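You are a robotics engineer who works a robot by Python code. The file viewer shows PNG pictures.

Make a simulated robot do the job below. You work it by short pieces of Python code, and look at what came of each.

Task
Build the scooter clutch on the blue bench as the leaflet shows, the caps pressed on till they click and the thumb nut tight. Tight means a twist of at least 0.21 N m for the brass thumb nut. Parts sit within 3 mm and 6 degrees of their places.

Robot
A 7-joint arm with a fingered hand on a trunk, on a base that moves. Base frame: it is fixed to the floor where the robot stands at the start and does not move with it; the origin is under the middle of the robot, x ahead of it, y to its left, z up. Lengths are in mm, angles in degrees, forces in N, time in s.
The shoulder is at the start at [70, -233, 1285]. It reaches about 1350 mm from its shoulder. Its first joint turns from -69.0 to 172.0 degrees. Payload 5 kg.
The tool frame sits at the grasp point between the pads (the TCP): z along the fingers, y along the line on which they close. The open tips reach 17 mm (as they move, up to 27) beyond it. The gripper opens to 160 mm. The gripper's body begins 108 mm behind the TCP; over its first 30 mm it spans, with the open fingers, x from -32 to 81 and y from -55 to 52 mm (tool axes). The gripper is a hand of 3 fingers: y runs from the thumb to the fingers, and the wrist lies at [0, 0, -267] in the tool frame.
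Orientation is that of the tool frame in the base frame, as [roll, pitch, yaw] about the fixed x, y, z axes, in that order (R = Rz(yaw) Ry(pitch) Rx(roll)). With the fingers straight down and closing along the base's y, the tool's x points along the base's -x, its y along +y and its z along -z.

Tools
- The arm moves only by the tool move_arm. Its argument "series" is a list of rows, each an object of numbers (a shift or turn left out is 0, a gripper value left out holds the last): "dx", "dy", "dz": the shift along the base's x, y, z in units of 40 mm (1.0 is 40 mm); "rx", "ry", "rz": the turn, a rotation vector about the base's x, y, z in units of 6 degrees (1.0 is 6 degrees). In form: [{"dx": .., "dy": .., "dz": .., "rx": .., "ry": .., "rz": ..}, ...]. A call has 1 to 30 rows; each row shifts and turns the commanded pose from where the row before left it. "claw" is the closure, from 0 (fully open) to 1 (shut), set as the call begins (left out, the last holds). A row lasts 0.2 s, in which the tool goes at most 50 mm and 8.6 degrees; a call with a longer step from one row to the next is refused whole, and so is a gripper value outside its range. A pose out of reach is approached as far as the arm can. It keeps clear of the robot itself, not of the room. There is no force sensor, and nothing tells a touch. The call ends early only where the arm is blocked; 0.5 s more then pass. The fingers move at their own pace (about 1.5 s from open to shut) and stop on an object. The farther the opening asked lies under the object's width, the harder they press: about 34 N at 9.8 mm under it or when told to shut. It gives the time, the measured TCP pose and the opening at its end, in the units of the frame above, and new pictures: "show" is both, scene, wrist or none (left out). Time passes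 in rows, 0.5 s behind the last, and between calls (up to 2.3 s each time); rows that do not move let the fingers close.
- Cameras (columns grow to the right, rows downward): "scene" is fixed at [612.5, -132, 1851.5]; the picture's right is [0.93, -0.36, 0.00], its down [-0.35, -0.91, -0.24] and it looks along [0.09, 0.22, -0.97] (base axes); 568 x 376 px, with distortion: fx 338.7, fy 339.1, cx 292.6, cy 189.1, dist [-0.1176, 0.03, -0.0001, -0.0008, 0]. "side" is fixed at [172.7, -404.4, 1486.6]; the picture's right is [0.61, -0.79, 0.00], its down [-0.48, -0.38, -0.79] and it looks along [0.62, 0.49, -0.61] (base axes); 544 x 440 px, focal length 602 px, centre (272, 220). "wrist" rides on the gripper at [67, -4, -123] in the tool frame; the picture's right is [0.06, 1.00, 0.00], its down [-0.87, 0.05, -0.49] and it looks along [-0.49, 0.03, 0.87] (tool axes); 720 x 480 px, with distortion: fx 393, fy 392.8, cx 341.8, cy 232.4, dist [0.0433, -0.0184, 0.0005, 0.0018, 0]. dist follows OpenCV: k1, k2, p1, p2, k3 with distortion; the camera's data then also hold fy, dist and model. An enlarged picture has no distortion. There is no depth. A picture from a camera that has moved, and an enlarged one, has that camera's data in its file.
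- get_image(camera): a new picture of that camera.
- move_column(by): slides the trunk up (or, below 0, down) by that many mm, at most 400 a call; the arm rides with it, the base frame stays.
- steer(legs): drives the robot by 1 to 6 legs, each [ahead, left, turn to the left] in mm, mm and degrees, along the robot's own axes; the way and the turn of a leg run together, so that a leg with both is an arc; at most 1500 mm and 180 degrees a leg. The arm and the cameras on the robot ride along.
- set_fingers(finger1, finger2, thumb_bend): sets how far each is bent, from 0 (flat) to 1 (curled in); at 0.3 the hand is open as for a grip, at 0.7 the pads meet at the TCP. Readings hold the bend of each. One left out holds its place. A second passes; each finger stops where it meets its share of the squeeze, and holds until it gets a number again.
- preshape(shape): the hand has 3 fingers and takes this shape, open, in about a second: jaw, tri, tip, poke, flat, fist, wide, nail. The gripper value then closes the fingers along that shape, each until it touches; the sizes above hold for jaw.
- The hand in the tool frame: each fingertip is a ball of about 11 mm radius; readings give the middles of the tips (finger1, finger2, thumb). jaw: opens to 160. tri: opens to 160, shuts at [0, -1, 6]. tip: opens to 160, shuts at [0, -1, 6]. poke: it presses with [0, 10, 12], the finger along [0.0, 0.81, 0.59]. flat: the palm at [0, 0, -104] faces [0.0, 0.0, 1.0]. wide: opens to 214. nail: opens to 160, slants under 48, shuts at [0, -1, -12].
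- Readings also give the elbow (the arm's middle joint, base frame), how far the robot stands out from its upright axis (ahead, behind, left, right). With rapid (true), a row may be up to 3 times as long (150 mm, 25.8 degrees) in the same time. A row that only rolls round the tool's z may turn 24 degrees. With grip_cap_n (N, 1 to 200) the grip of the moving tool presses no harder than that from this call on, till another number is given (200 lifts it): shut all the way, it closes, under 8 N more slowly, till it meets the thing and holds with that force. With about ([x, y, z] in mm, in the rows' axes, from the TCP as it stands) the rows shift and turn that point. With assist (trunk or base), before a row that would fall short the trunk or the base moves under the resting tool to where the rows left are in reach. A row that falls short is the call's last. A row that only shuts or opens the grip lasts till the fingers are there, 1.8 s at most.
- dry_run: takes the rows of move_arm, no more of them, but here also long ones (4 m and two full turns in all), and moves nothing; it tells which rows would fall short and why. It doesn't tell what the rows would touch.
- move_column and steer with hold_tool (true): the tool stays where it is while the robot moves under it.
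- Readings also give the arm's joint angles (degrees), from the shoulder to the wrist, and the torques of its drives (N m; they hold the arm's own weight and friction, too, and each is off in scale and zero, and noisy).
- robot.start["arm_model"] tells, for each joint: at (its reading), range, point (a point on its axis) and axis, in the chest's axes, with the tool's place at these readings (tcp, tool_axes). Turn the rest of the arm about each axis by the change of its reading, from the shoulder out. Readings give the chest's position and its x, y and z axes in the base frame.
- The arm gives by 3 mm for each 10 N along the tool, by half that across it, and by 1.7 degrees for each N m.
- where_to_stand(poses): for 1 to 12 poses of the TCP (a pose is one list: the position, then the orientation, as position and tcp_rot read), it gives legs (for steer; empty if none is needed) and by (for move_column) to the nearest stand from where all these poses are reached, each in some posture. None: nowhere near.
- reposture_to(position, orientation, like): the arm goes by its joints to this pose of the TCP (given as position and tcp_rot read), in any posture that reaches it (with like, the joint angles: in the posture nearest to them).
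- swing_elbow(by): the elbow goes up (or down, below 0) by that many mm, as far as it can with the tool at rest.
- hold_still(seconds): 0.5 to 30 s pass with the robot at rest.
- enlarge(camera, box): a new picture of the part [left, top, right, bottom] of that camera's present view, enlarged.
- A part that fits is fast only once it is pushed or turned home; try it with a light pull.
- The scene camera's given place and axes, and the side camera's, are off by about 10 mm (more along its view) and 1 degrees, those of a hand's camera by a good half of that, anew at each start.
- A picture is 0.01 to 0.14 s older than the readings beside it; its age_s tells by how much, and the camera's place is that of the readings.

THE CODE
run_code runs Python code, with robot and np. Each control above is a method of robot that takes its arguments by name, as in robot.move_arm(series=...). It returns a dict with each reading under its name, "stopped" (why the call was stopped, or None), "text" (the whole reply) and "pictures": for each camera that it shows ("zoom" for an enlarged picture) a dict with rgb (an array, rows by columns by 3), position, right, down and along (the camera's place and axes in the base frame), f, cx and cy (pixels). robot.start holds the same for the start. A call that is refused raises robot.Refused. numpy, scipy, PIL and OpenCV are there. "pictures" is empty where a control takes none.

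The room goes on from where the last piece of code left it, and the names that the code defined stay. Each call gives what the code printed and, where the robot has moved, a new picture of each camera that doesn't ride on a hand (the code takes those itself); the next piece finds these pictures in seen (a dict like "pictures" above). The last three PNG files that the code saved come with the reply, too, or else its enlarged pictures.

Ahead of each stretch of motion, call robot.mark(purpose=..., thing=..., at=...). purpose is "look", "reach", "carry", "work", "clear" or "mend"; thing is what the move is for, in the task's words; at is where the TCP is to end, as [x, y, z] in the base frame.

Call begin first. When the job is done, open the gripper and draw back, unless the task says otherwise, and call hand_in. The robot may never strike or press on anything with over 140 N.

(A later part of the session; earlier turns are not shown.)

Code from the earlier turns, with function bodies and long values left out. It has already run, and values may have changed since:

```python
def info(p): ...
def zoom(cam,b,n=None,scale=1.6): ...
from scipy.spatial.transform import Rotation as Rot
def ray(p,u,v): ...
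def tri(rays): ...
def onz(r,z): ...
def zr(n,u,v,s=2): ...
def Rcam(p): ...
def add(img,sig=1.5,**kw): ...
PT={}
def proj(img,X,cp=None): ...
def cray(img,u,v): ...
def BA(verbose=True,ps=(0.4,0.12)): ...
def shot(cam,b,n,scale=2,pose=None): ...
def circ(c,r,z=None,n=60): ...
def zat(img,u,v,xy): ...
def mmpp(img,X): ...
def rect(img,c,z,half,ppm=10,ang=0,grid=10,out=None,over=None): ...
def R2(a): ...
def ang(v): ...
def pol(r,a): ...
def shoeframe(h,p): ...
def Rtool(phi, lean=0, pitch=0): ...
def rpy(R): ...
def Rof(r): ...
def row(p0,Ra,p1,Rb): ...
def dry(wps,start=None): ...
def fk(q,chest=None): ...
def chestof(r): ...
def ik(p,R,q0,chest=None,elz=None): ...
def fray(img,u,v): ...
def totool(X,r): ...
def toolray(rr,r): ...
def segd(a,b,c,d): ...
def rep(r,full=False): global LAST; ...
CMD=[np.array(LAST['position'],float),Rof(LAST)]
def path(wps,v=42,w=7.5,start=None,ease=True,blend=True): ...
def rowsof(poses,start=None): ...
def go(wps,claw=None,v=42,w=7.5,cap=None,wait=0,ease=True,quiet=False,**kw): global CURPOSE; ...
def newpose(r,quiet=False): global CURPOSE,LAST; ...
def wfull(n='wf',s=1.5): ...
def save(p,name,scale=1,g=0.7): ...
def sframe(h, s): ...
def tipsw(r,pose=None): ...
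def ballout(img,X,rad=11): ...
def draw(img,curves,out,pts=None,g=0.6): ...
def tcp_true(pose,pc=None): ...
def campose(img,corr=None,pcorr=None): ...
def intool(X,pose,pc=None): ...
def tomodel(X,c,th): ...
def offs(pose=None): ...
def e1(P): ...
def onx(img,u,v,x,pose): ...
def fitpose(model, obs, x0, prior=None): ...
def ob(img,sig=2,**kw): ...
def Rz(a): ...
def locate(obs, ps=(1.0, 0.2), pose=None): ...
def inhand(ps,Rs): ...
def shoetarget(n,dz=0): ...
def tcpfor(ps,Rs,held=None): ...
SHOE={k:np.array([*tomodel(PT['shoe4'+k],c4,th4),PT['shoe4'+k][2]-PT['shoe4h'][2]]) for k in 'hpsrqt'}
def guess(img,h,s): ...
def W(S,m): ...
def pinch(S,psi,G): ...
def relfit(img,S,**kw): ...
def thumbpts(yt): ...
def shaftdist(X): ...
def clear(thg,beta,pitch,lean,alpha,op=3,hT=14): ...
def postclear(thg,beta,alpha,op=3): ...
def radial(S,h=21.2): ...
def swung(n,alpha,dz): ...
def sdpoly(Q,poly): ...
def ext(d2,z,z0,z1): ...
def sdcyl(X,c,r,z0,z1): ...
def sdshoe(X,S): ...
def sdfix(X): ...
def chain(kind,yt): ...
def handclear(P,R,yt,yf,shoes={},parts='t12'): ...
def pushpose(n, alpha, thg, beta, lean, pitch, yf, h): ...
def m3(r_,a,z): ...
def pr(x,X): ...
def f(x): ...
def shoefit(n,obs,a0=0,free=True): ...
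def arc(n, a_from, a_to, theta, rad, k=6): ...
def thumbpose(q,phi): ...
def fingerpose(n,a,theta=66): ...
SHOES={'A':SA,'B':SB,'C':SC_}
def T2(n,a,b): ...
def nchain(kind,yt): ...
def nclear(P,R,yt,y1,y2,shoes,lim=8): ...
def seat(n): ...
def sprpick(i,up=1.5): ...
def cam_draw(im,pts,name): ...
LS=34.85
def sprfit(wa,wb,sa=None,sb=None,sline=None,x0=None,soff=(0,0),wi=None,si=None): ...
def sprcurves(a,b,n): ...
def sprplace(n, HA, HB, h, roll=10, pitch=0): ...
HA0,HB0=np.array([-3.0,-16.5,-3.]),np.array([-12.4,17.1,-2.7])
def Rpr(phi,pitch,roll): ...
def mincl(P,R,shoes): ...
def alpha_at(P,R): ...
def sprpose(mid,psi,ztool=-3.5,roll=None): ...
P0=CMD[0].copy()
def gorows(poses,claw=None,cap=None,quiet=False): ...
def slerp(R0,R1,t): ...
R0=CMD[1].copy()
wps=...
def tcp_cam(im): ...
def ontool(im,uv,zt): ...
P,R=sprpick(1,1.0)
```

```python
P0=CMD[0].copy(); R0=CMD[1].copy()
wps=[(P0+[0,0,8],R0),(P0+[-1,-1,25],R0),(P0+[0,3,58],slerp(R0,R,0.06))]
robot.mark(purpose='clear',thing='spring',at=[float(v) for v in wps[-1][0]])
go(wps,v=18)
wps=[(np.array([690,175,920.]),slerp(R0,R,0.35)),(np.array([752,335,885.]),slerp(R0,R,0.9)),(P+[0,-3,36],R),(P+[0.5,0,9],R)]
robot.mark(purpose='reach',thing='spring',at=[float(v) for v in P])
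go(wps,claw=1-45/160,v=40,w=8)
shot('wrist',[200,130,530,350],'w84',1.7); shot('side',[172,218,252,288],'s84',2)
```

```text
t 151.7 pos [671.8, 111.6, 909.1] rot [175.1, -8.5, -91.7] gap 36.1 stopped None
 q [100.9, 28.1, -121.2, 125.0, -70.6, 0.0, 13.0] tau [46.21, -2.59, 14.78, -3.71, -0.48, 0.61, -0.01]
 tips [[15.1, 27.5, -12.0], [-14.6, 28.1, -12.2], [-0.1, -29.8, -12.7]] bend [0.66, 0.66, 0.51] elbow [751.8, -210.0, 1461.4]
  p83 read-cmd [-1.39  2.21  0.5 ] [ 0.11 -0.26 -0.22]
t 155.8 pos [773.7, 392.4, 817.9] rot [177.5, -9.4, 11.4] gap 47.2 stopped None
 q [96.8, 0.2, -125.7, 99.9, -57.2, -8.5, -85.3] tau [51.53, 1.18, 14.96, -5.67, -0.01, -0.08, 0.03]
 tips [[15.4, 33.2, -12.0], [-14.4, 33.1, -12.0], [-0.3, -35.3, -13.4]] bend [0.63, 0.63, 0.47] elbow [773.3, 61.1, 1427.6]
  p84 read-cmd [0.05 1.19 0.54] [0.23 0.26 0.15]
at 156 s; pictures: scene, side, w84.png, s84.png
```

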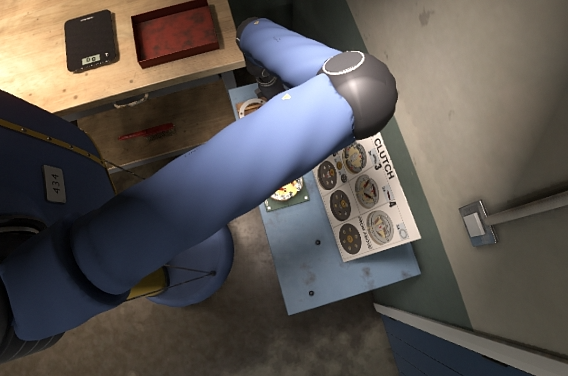

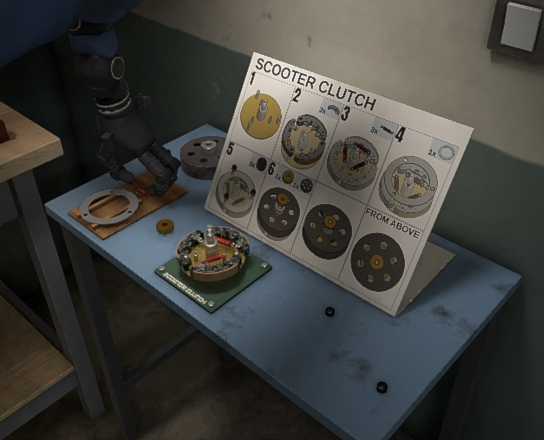

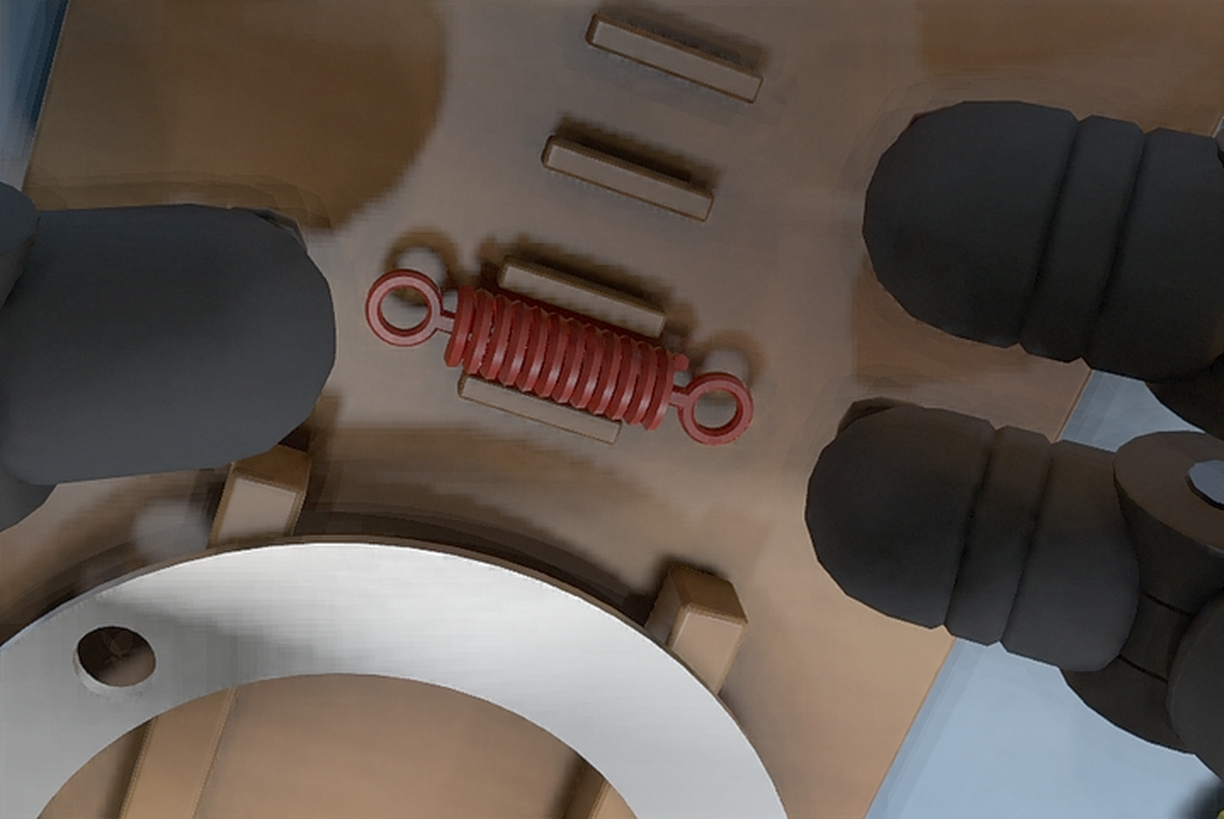

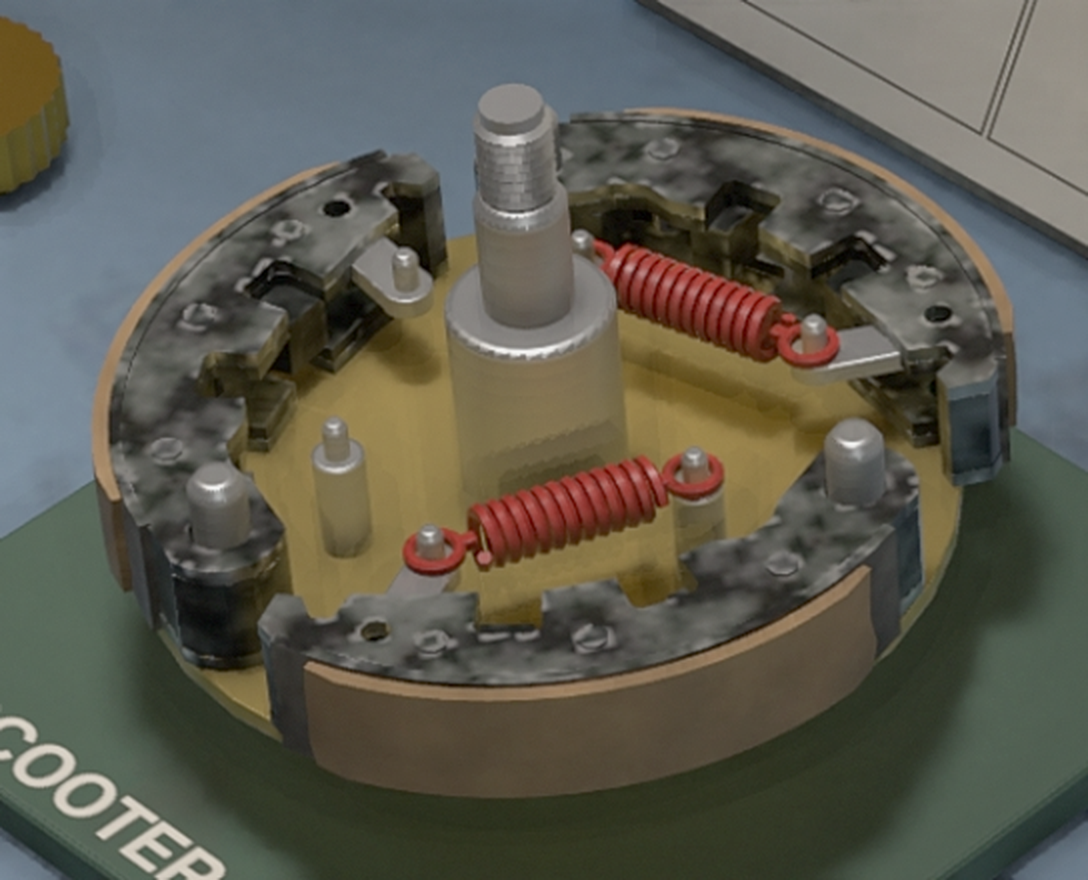

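```python
locate(ob('w84',2,spr1a=(404,308),spr1b=(715,409),ringh2=(115,662)),ps=(1.5,0.1))
p,Rr=tcp_cam('w84'); print(p-CMD[0],[Rr.T@(PT[k]-p) for k in ('spr1a','spr1b')])
for im,ks in (('w65',('spr3a','spr3b')),('w74',('spr2a','spr2b')),('w75',('spr2a','spr2b'))):
    p_,R_=tcp_cam(im); print(im,[R_.T@(PT[k]-p_) for k in ks])
```

```text
locate [ 0.51  0.53 -0.49  0.01  0.    0.04] res [-0.54 -0.21 -0.05 -0.33  0.57  0.48]
true-cmd (array([0.57, 1.72, 0.05]), array([0.24, 0.26, 0.18]))
[-0.24  0.47  1.08] [array([ -5.7 , -17.16,   5.18]), array([-15.37,  16.27,   4.99])]
w65 [array([ -0.96, -16.96,  -4.24]), array([-9.89, 16.74, -4.23])]
w74 [array([ -5.43, -17.19,   4.38]), array([-15.12,  16.24,   4.26])]
w75 [array([ -3.46, -17.17,  -2.98]), array([-13.15,  16.27,  -3.07])]
at 156 s; pictures: none, as the robot has not moved
```

```python
go([(CMD[0]+[-0.3,0,-9.2],CMD[1])],v=5)
shot('wrist',[200,130,530,350],'w85',1.7)
```

```text
t 157.0 pos [772.5, 391.6, 807.2] rot [177.5, -9.4, 11.4] gap 47.2 stopped None
 q [96.0, 0.1, -126.2, 99.3, -56.9, -9.0, -85.7] tau [52.16, 0.98, 14.97, -6.11, -0.05, 0.01, -0.03]
 tips [[15.4, 33.2, -12.0], [-14.4, 33.1, -12.0], [-0.3, -35.3, -13.4]] bend [0.63, 0.63, 0.47] elbow [769.2, 62.1, 1420.9]
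  p85 read-cmd [-0.85  0.39 -0.96] [0.23 0.26 0.15]
at 157 s; pictures: scene, side, w85.png
```

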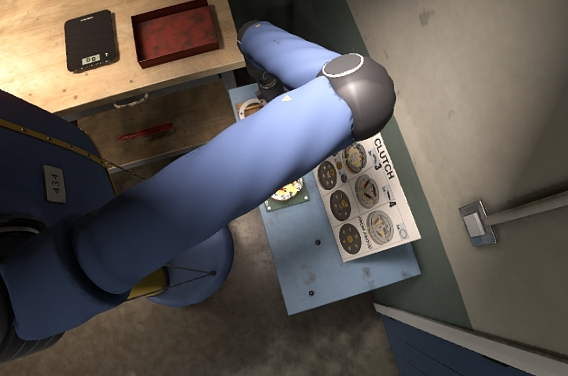

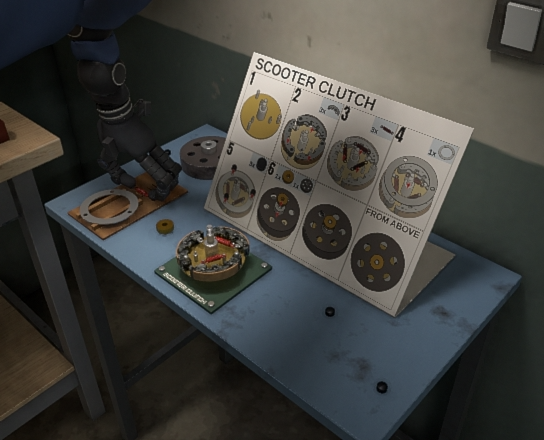

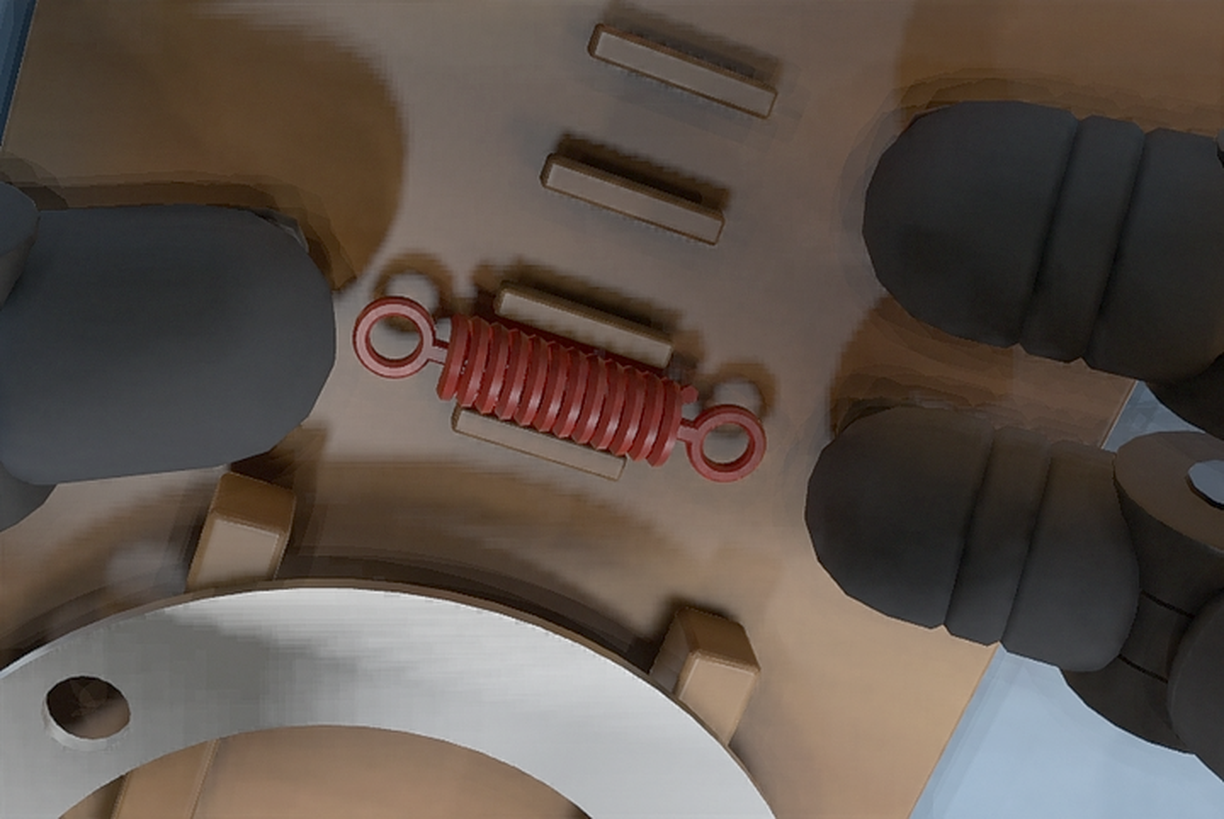

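```python
go([(CMD[0]+[-0.8,-0.4,0],CMD[1])],claw=1,cap=5,wait=8,ease=False)
shot('wrist',[200,130,530,350],'w86',1.7); shot('side',[126,176,161,204],'s86b',2)
```

```text
t 159.7 pos [770.7, 390.8, 809.4] rot [177.3, -9.5, 11.3] gap 18.1 stopped None
 q [96.0, 0.1, -126.1, 99.4, -56.9, -8.9, -85.6] tau [50.26, 1.41, 13.56, -6.42, -0.32, 0.29, 0.04]
 tips [[15.4, 6.2, -12.7], [-15.1, 25.8, -12.2], [-0.3, -25.7, -12.5]] bend [0.76, 0.67, 0.53] elbow [770.3, 63.6, 1418.1]
  p86 read-cmd [-1.85 -0.01  1.24] [0.06 0.12 0.01]
at 160 s; pictures: scene, side, w86.png, s86b.png
```

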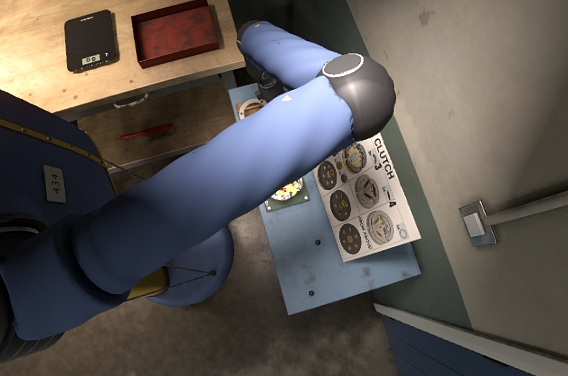

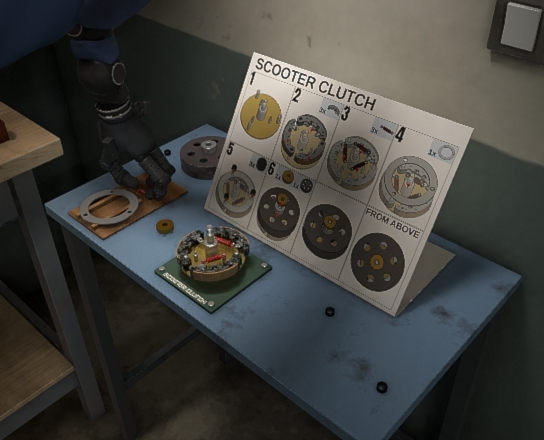

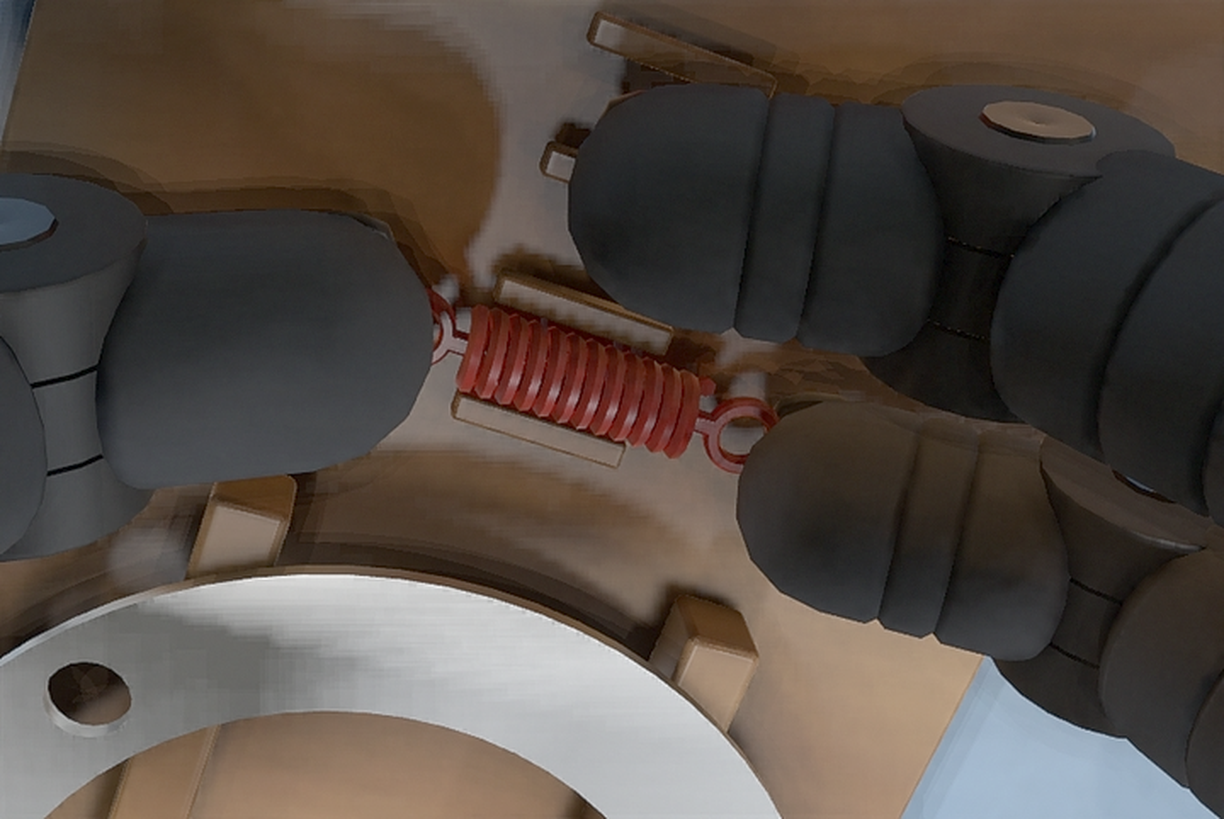

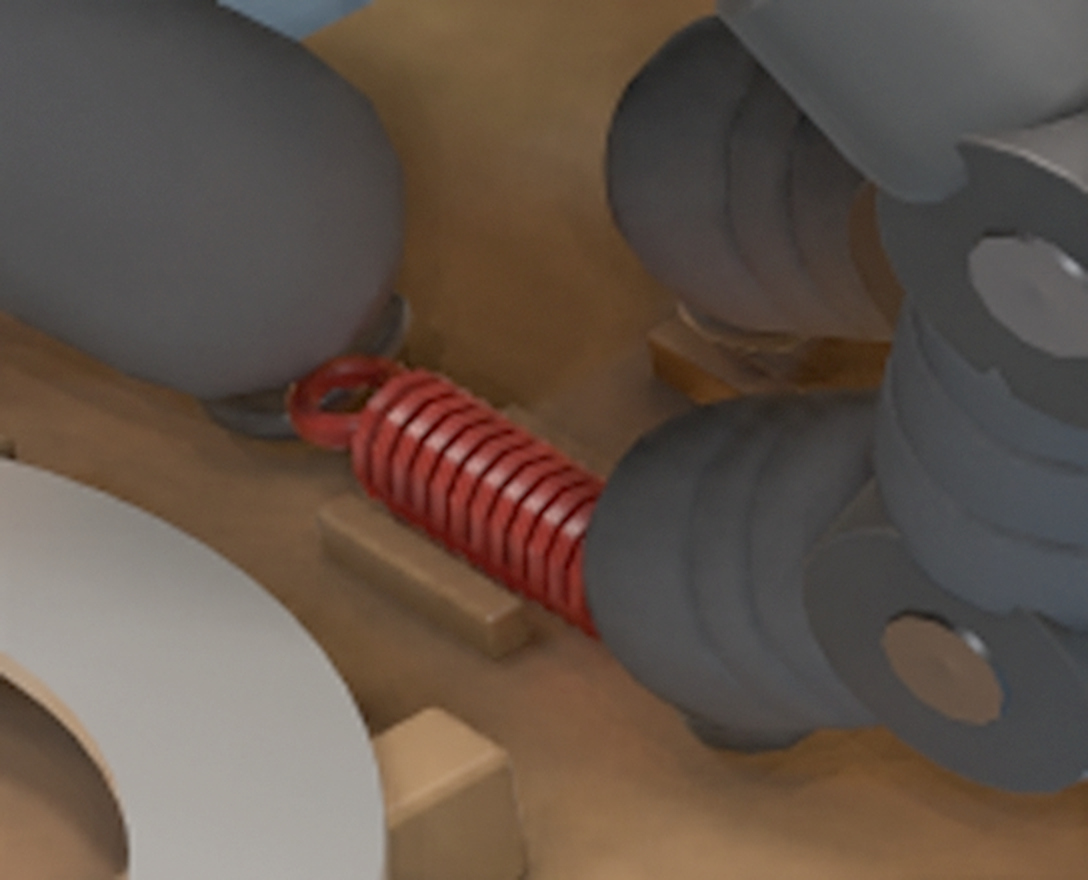

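```python
robot.mark(purpose='carry',thing='spring',at=[float(v) for v in CMD[0]+[0,0,12]])
go([(CMD[0]+[0.5,0,12],CMD[1])],v=4,ease=False)
shot('wrist',[200,130,530,350],'w87',1.7); shot('wrist',[290,180,430,270],'w87b',1.7); shot('side',[126,172,161,200],'s87b',2)
```

```text
t 161.0 pos [772.4, 390.0, 819.0] rot [177.3, -9.5, 11.3] gap 16.5 stopped None
 q [96.8, 0.5, -125.6, 100.2, -57.4, -8.6, -85.2] tau [52.36, 1.34, 15.29, -5.77, -0.08, -0.13, 0.08]
 tips [[14.8, 7.0, -12.0], [-15.0, 24.9, -12.0], [0.7, -23.9, -13.2]] bend [0.75, 0.68, 0.54] elbow [770.5, 59.9, 1428.6]
  p87 read-cmd [-0.65 -0.81 -1.16] [0.06 0.12 0.01]
at 161 s; pictures: scene, side, w87.png, w87b.png, s87b.png
```

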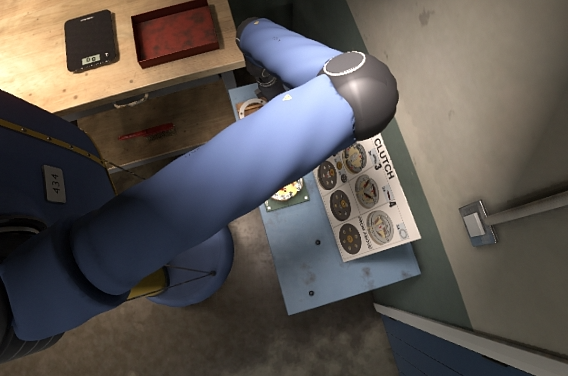

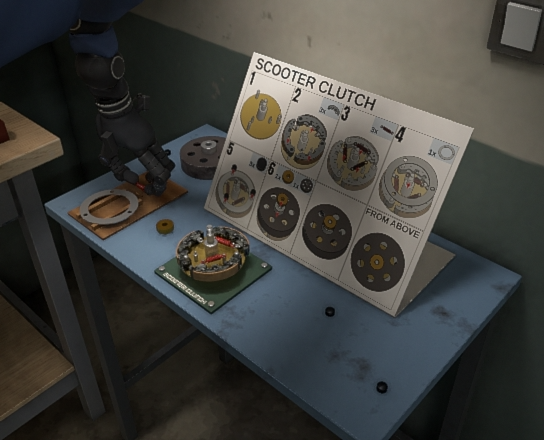

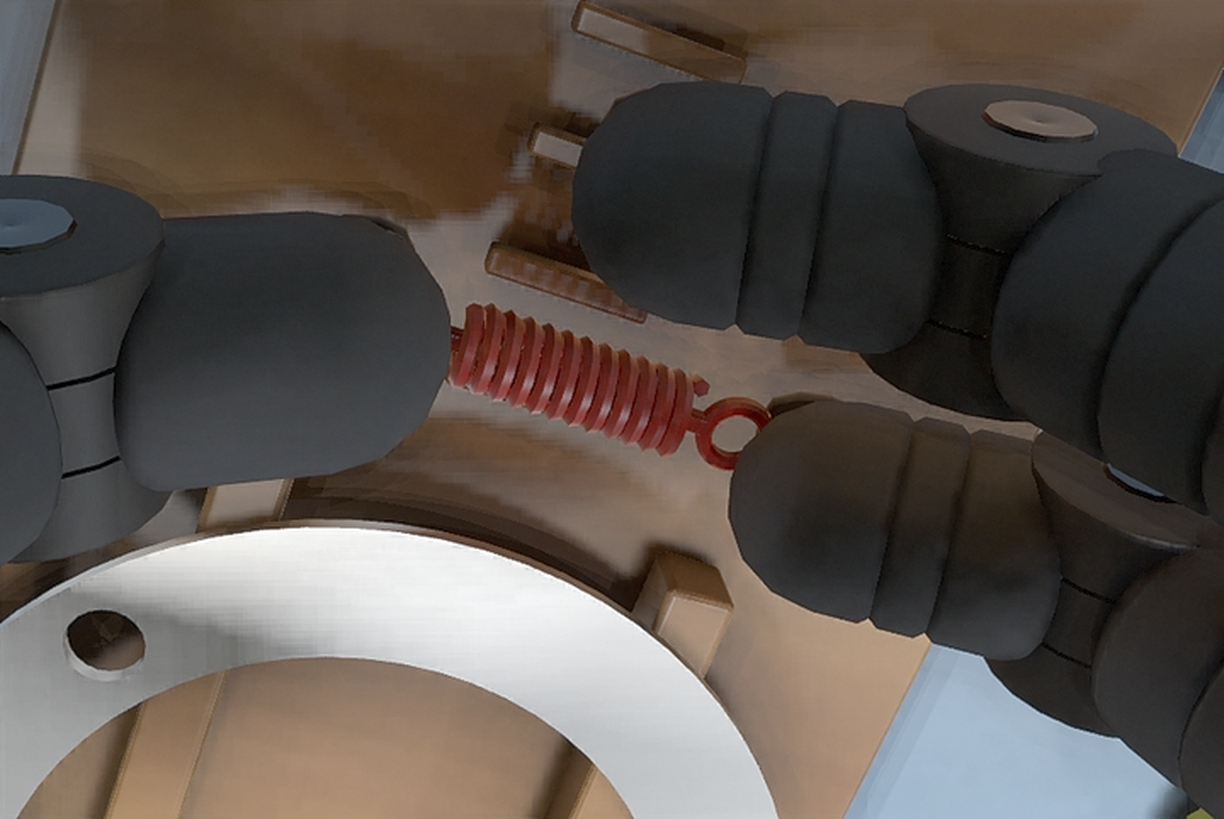

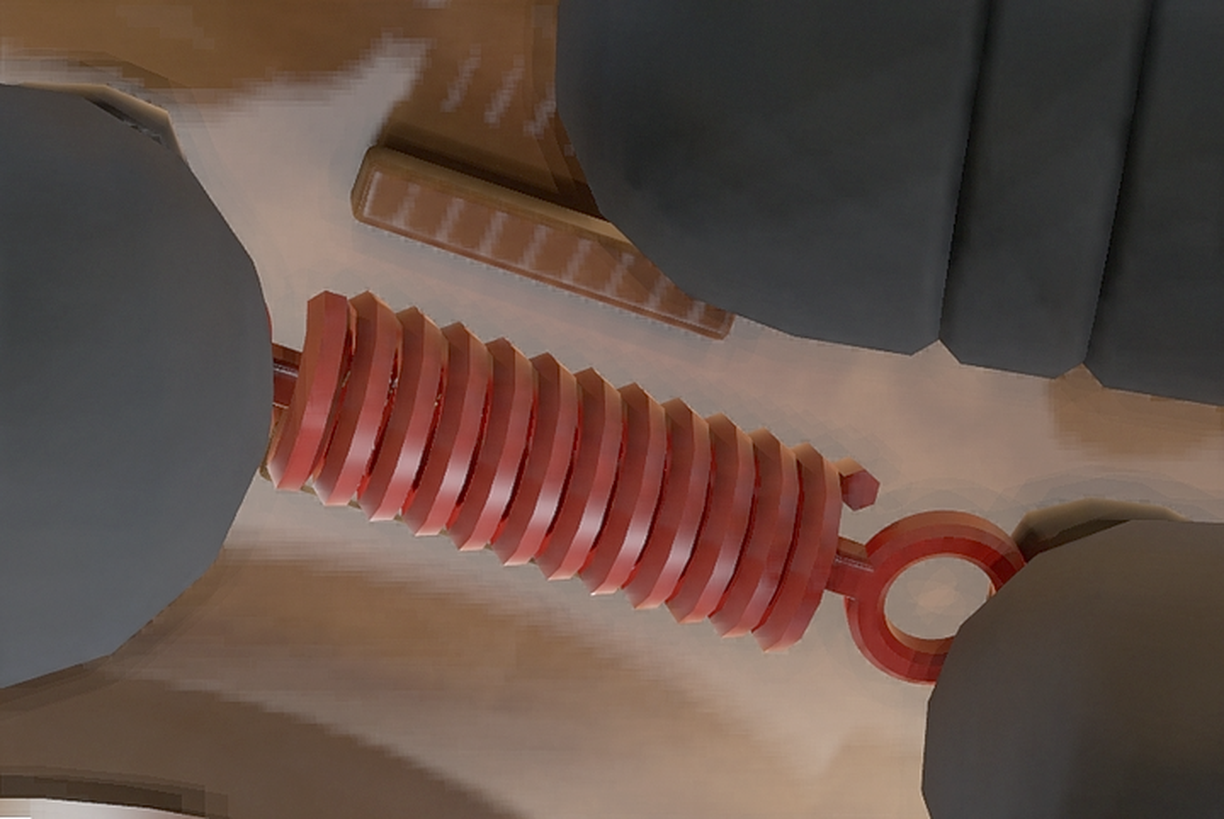

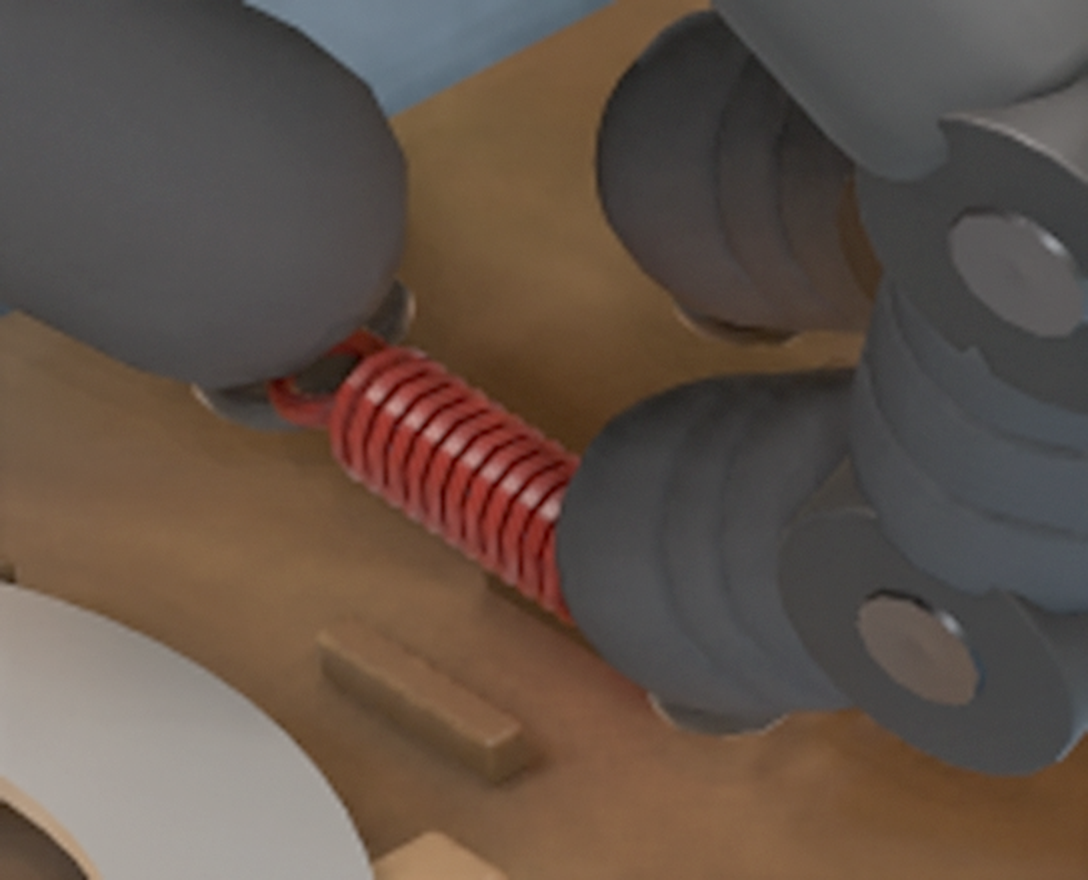

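```python
locate(ob('w87',2,ringh2=(105,645)),ps=(1.0,0.1))
p,Rr=tcp_cam('w87b'); x0=np.r_[p+Rr@HA0,p+Rr@HB0]
a,b=sprfit((174,333),(938,597),sa=(325,378),sline=[(385,413),(535,516)],x0=x0,soff=np.array([-2,0]),wi='w87b',si='s87b')
print(Rr.T@(a-p),Rr.T@(b-p))
HA,HB=ontool('w87b',(174,333),-3.3),ontool('w87b',(938,597),-2.8); print(HA,HB,np.linalg.norm(HA-HB))
for h in (20.0,19.2):
    P,R=sprplace('A',HA,HB,h,10); print(h,P,rpy(R),nclear(P,R,-24.2,7,25,SHOES,2), 'open',nclear(P,R,-29,28,28,SHOES,2))
P,R=sprplace('A',HA,HB,29.0,10); R0=CMD[1].copy()
def head(R): return ang(R[:,1])%360
def Rmix(R0,R1,t,turn):
    # turn about the vertical by 'turn' degrees in all, blending what is left
    Rt=Rz(turn)@R0; dR=Rot.from_matrix(Rt.T@R1).as_rotvec()
    return Rz(turn*t)@R0@Rot.from_rotvec(dR*t).as_matrix()
turn=head(R)-head(R0); print(turn)
wps=[(CMD[0]+[-2,-2,18],R0),(np.array([750,345,880.]),Rmix(R0,R,0.2,turn)),(np.array([720,280,905.]),Rmix(R0,R,0.45,turn)),(np.array([695,220,908.]),Rmix(R0,R,0.7,turn)),(P+[-2,14,42],Rmix(R0,R,0.95,turn)),(P+[-1,3,18],R),(P,R)]
ps=path(wps,30,8.2); print(len(ps))
for p_,R_ in ps:
    cc=nclear(p_,R_,-24,7,25,SHOES,7)
    if any(cc.values()): print(p_,cc)
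r=robot.dry_run(series=rowsof(ps[1::2]+[ps[-1]])); print(r['text'])
```

```text
locate [ 0.36 -0.22 -0.25 -0.   -0.   -0.  ] res [ 0.06 -0.07]
true-cmd (array([-0.28, -1.03, -1.4 ]), array([0.06, 0.12, 0.01]))
res [-1.11 -0.55 -1.26  1.56  0.1  -1.14 -1.59 -0.96 -1.8 ]
[ -1.57 -16.65  -5.87] [-12.48  16.32  -5.01]
[ -3.12 -16.68  -3.3 ] [-13.8   16.59  -2.8 ] 34.94907716113907
20.0 [672.72 161.37 852.38] [176.14  -9.27 135.98] {'t': {'post': -0.5, 'pin': -0.6}, '1': {}, '2': {'shoeA': 0.7}} open {'t': {'pin': -1.3, 'shoeA': 0.9}, '1': {}, '2': {'shoeA': 1.2}}
19.2 [672.72 161.37 851.58] [176.14  -9.27 135.98] {'t': {'post': -0.5, 'pin': -1.0, 'shoeA': 1.4, 'shoeB': 1.6}, '1': {'shoeA': 1.6}, '2': {'shoeA': 0.4}} open {'t': {'pin': -1.5, 'shoeA': 0.2, 'shoeB': 1.3}, '1': {}, '2': {'pin': 2.0, 'shoeA': 0.6}}
-235.47885916949556
32
[672.72 161.37 861.38] {'t': {'post': 5.4, 'pin': 4.9}, '1': {}, '2': {'shoeA': 6.4}}
every row is in reach
fingertips at the last pose, as now bent (base frame): [[667.0, 174.0, 876.0], [701.0, 167.0, 872.0], [656.0, 142.0, 872.0]]
at 161 s; pictures: scene, side
```

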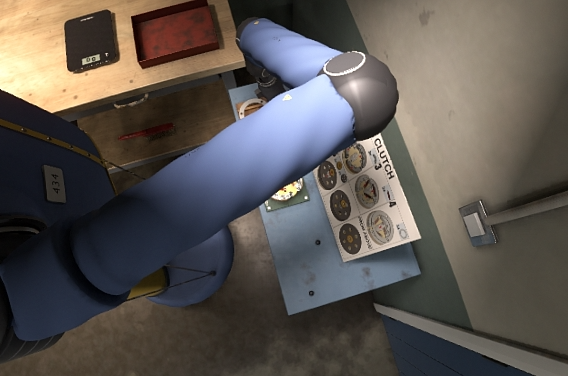

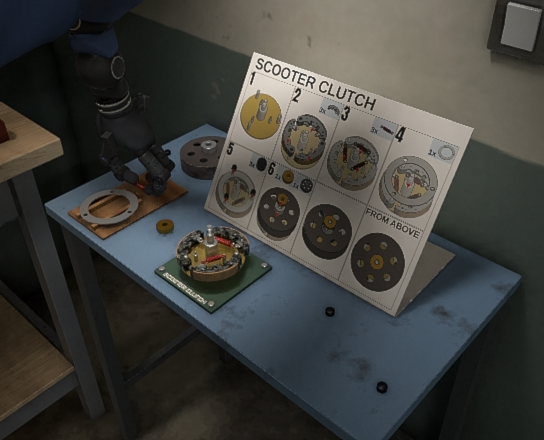

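```python
wps=[(CMD[0]+[-2,-2,16],Rmix(R0,R,0.02,turn)),(np.array([750,345,880.]),Rmix(R0,R,0.24,turn)),(np.array([720,280,905.]),Rmix(R0,R,0.48,turn)),(np.array([695,220,908.]),Rmix(R0,R,0.72,turn)),(P+[-2,14,42],Rmix(R0,R,0.93,turn)),(P+[-1,3,18],Rmix(R0,R,0.99,turn)),(P,R)]
ps=path(wps,34,8.5); print(len(ps))
bad=[(p_,nclear(p_,R_,-24,7,25,SHOES,4.5)) for p_,R_ in ps if any(nclear(p_,R_,-24,7,25,SHOES,4.5).values())]; print(bad)
if not bad:
    robot.mark(purpose='carry',thing='spring',at=[float(v) for v in P])
    go(wps,v=34,w=8.5)
    shot('wrist',[200,130,530,400],'w88',1.7); shot('wrist',[290,180,430,270],'w88b',1.7); shot('side',[182,218,232,262],'s88',2)
```

```text
30
[]
t 167.4 pos [672.5, 161.0, 859.2] rot [176.4, -9.2, 136.3] gap 11.0 stopped None
 q [85.5, 38.5, -108.2, 124.3, -65.3, -10.8, 134.1] tau [44.52, 0.65, 15.86, -1.17, 0.71, 0.35, 0.03]
 tips [[14.5, 3.9, -12.9], [-15.0, 24.0, -10.8], [0.2, -21.8, -11.6]] bend [0.77, 0.69, 0.56] elbow [718.2, -298.8, 1339.0]
  p88 read-cmd [-0.22 -0.37 -2.18] [-0.23  0.13  0.36]
at 167 s; pictures: scene, side, w88.png, w88b.png, s88.png
```

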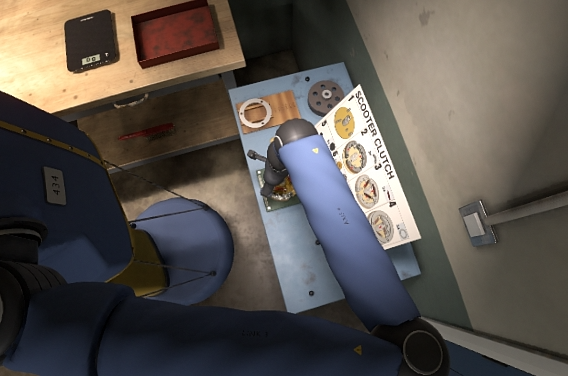

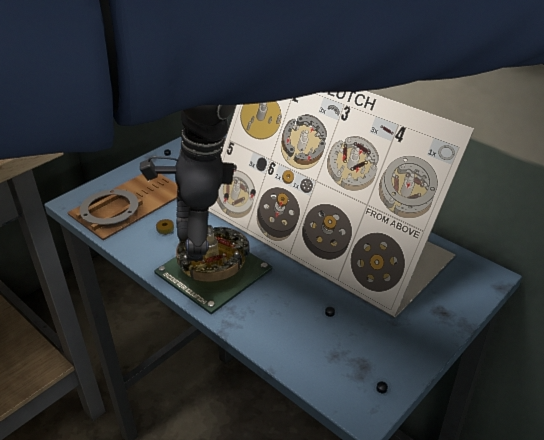

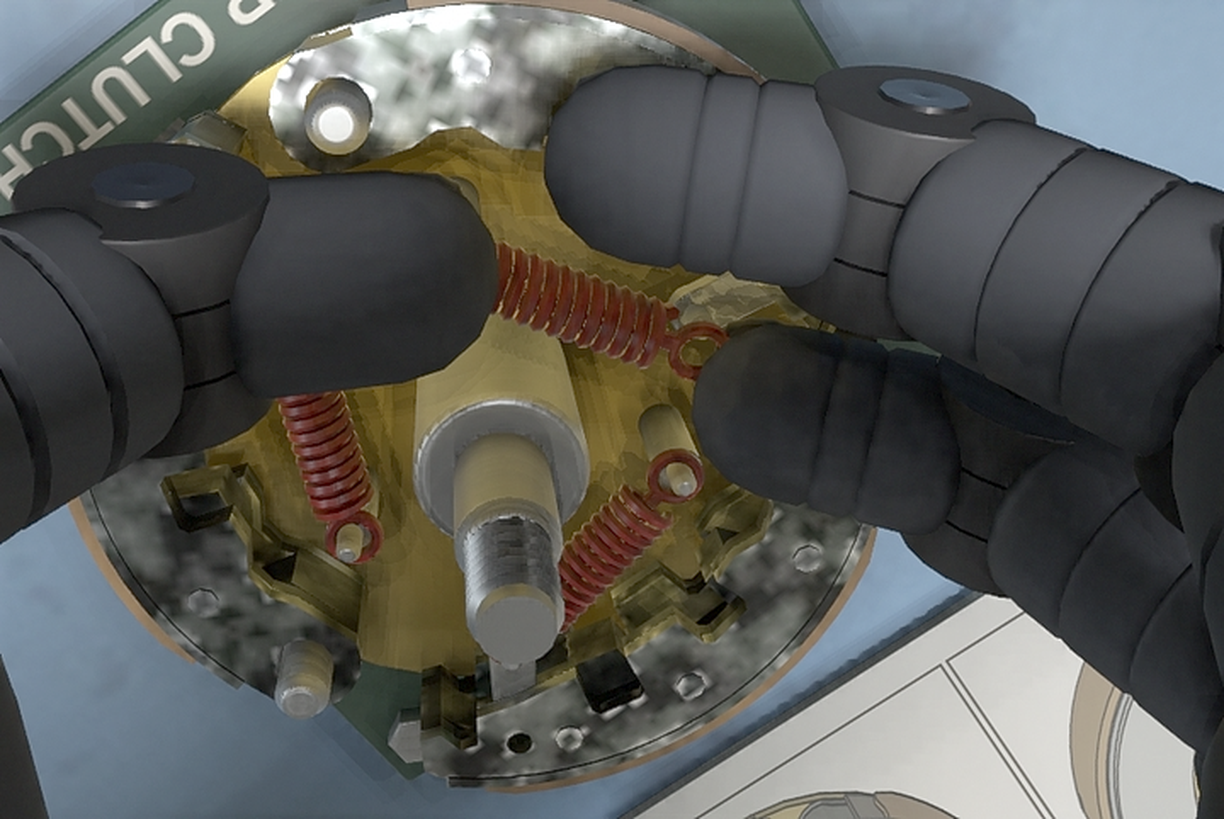

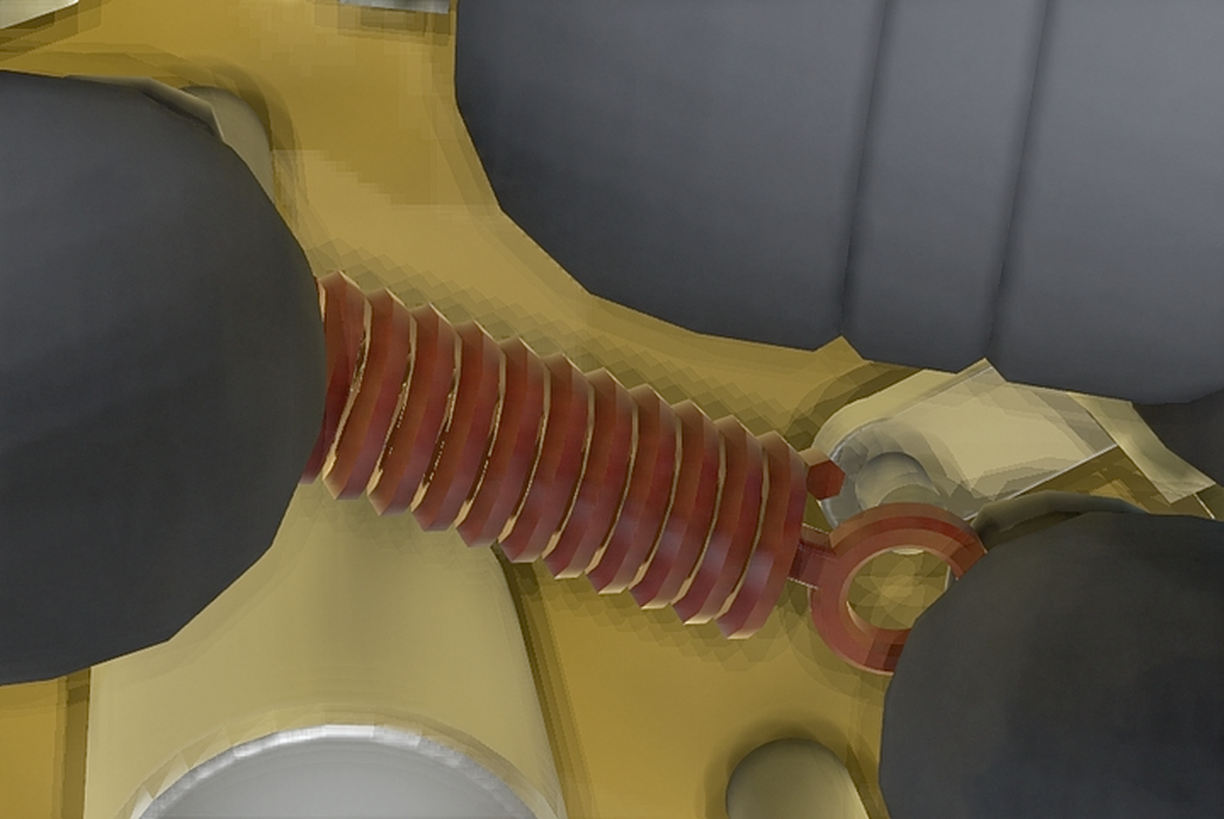

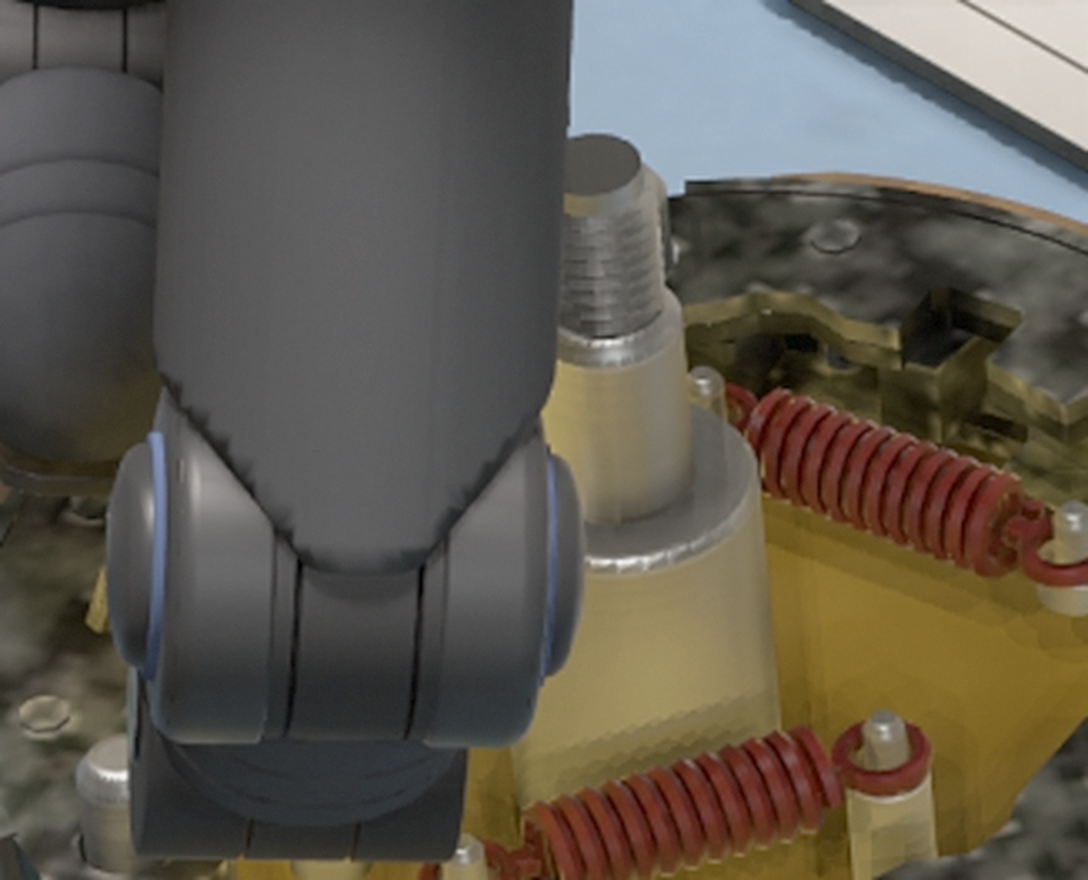

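```python
S=SHOES['A']; PT['tabA']=S[0]+S[1]@SHOE['p']
locate(ob('w88',2,pinA=(336,125),postB=(348,555),postC=(683,486),shaft=(513,630),pinB=(300,701)))
print('tab proj',proj('w88b',PT['tabA']))
p,Rr=tcp_cam('w88b'); print(p-CMD[0])
HB=ontool('w88b',(903,588),-2.8)
# coil axis from the picture: eye b to the middle of the far turn
for za in (-2.8,-3.5,-4.5,-5.5):
    Cq=ontool('w88b',(342,386),-2.8+(za+2.8)*0.73); d=(Cq-HB)/np.linalg.norm(Cq-HB); HA=HB+d*LS
    print(za,HA,HB,np.linalg.norm(Cq-HB),'a-post',p+Rr@HA-PT['postA'],'b-tab',p+Rr@HB-PT['tabA'])
print('ref',np.linalg.norm(ontool('w87b',(352,398),-3.2)-ontool('w87b',(938,597),-2.8)), np.linalg.norm(ontool('w79b',(371,393),-3.2)-ontool('w79b',(945,605),-2.7)))
draw('w88b',[circ(PT['postA']-[0,0,5.3],3.6),circ(PT['postA']-[0,0,19.8],3.6),circ(PT['tabA']-[0,0,5.5],1.7),circ(PT['tabA']-[0,0,1.2],1.7)],'o1.png',pts=[PT['postA'],PT['tabA']])
```

```text
locate [ 0.83  1.48 -0.28 -0.14  0.01  0.03] res [-0.51  0.53 -0.21 -0.85  0.26  0.78  1.02 -0.8  -0.34  0.41]
true-cmd (array([ 0.61,  1.11, -2.47]), array([-0.37,  0.14,  0.39]))
tab proj [911.2  530.35]
[-0.54 -1.   -0.94]
-2.8 [ -2.33 -17.96  -2.8 ] [-13.2   15.16  -2.8 ] 25.949139075070057 a-post [-2.34 -1.57  7.76] b-tab [-1.55 -1.23  7.67]
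-3.5 [ -2.   -17.84  -3.48] [-13.2   15.16  -2.8 ] 26.04365613963603 a-post [-2.45 -1.38  8.49] b-tab [-1.55 -1.23  7.67]
-4.5 [ -1.56 -17.65  -4.45] [-13.2   15.16  -2.8 ] 26.20023696574095 a-post [-2.56 -1.08  9.53] b-tab [-1.55 -1.23  7.67]
-5.5 [ -1.13 -17.43  -5.4 ] [-13.2   15.16  -2.8 ] 26.3817669827335 a-post [-2.65 -0.78 10.55] b-tab [-1.55 -1.23  7.67]
ref 27.046811757868607 26.994095911523107
at 167 s; pictures: o1.png
```

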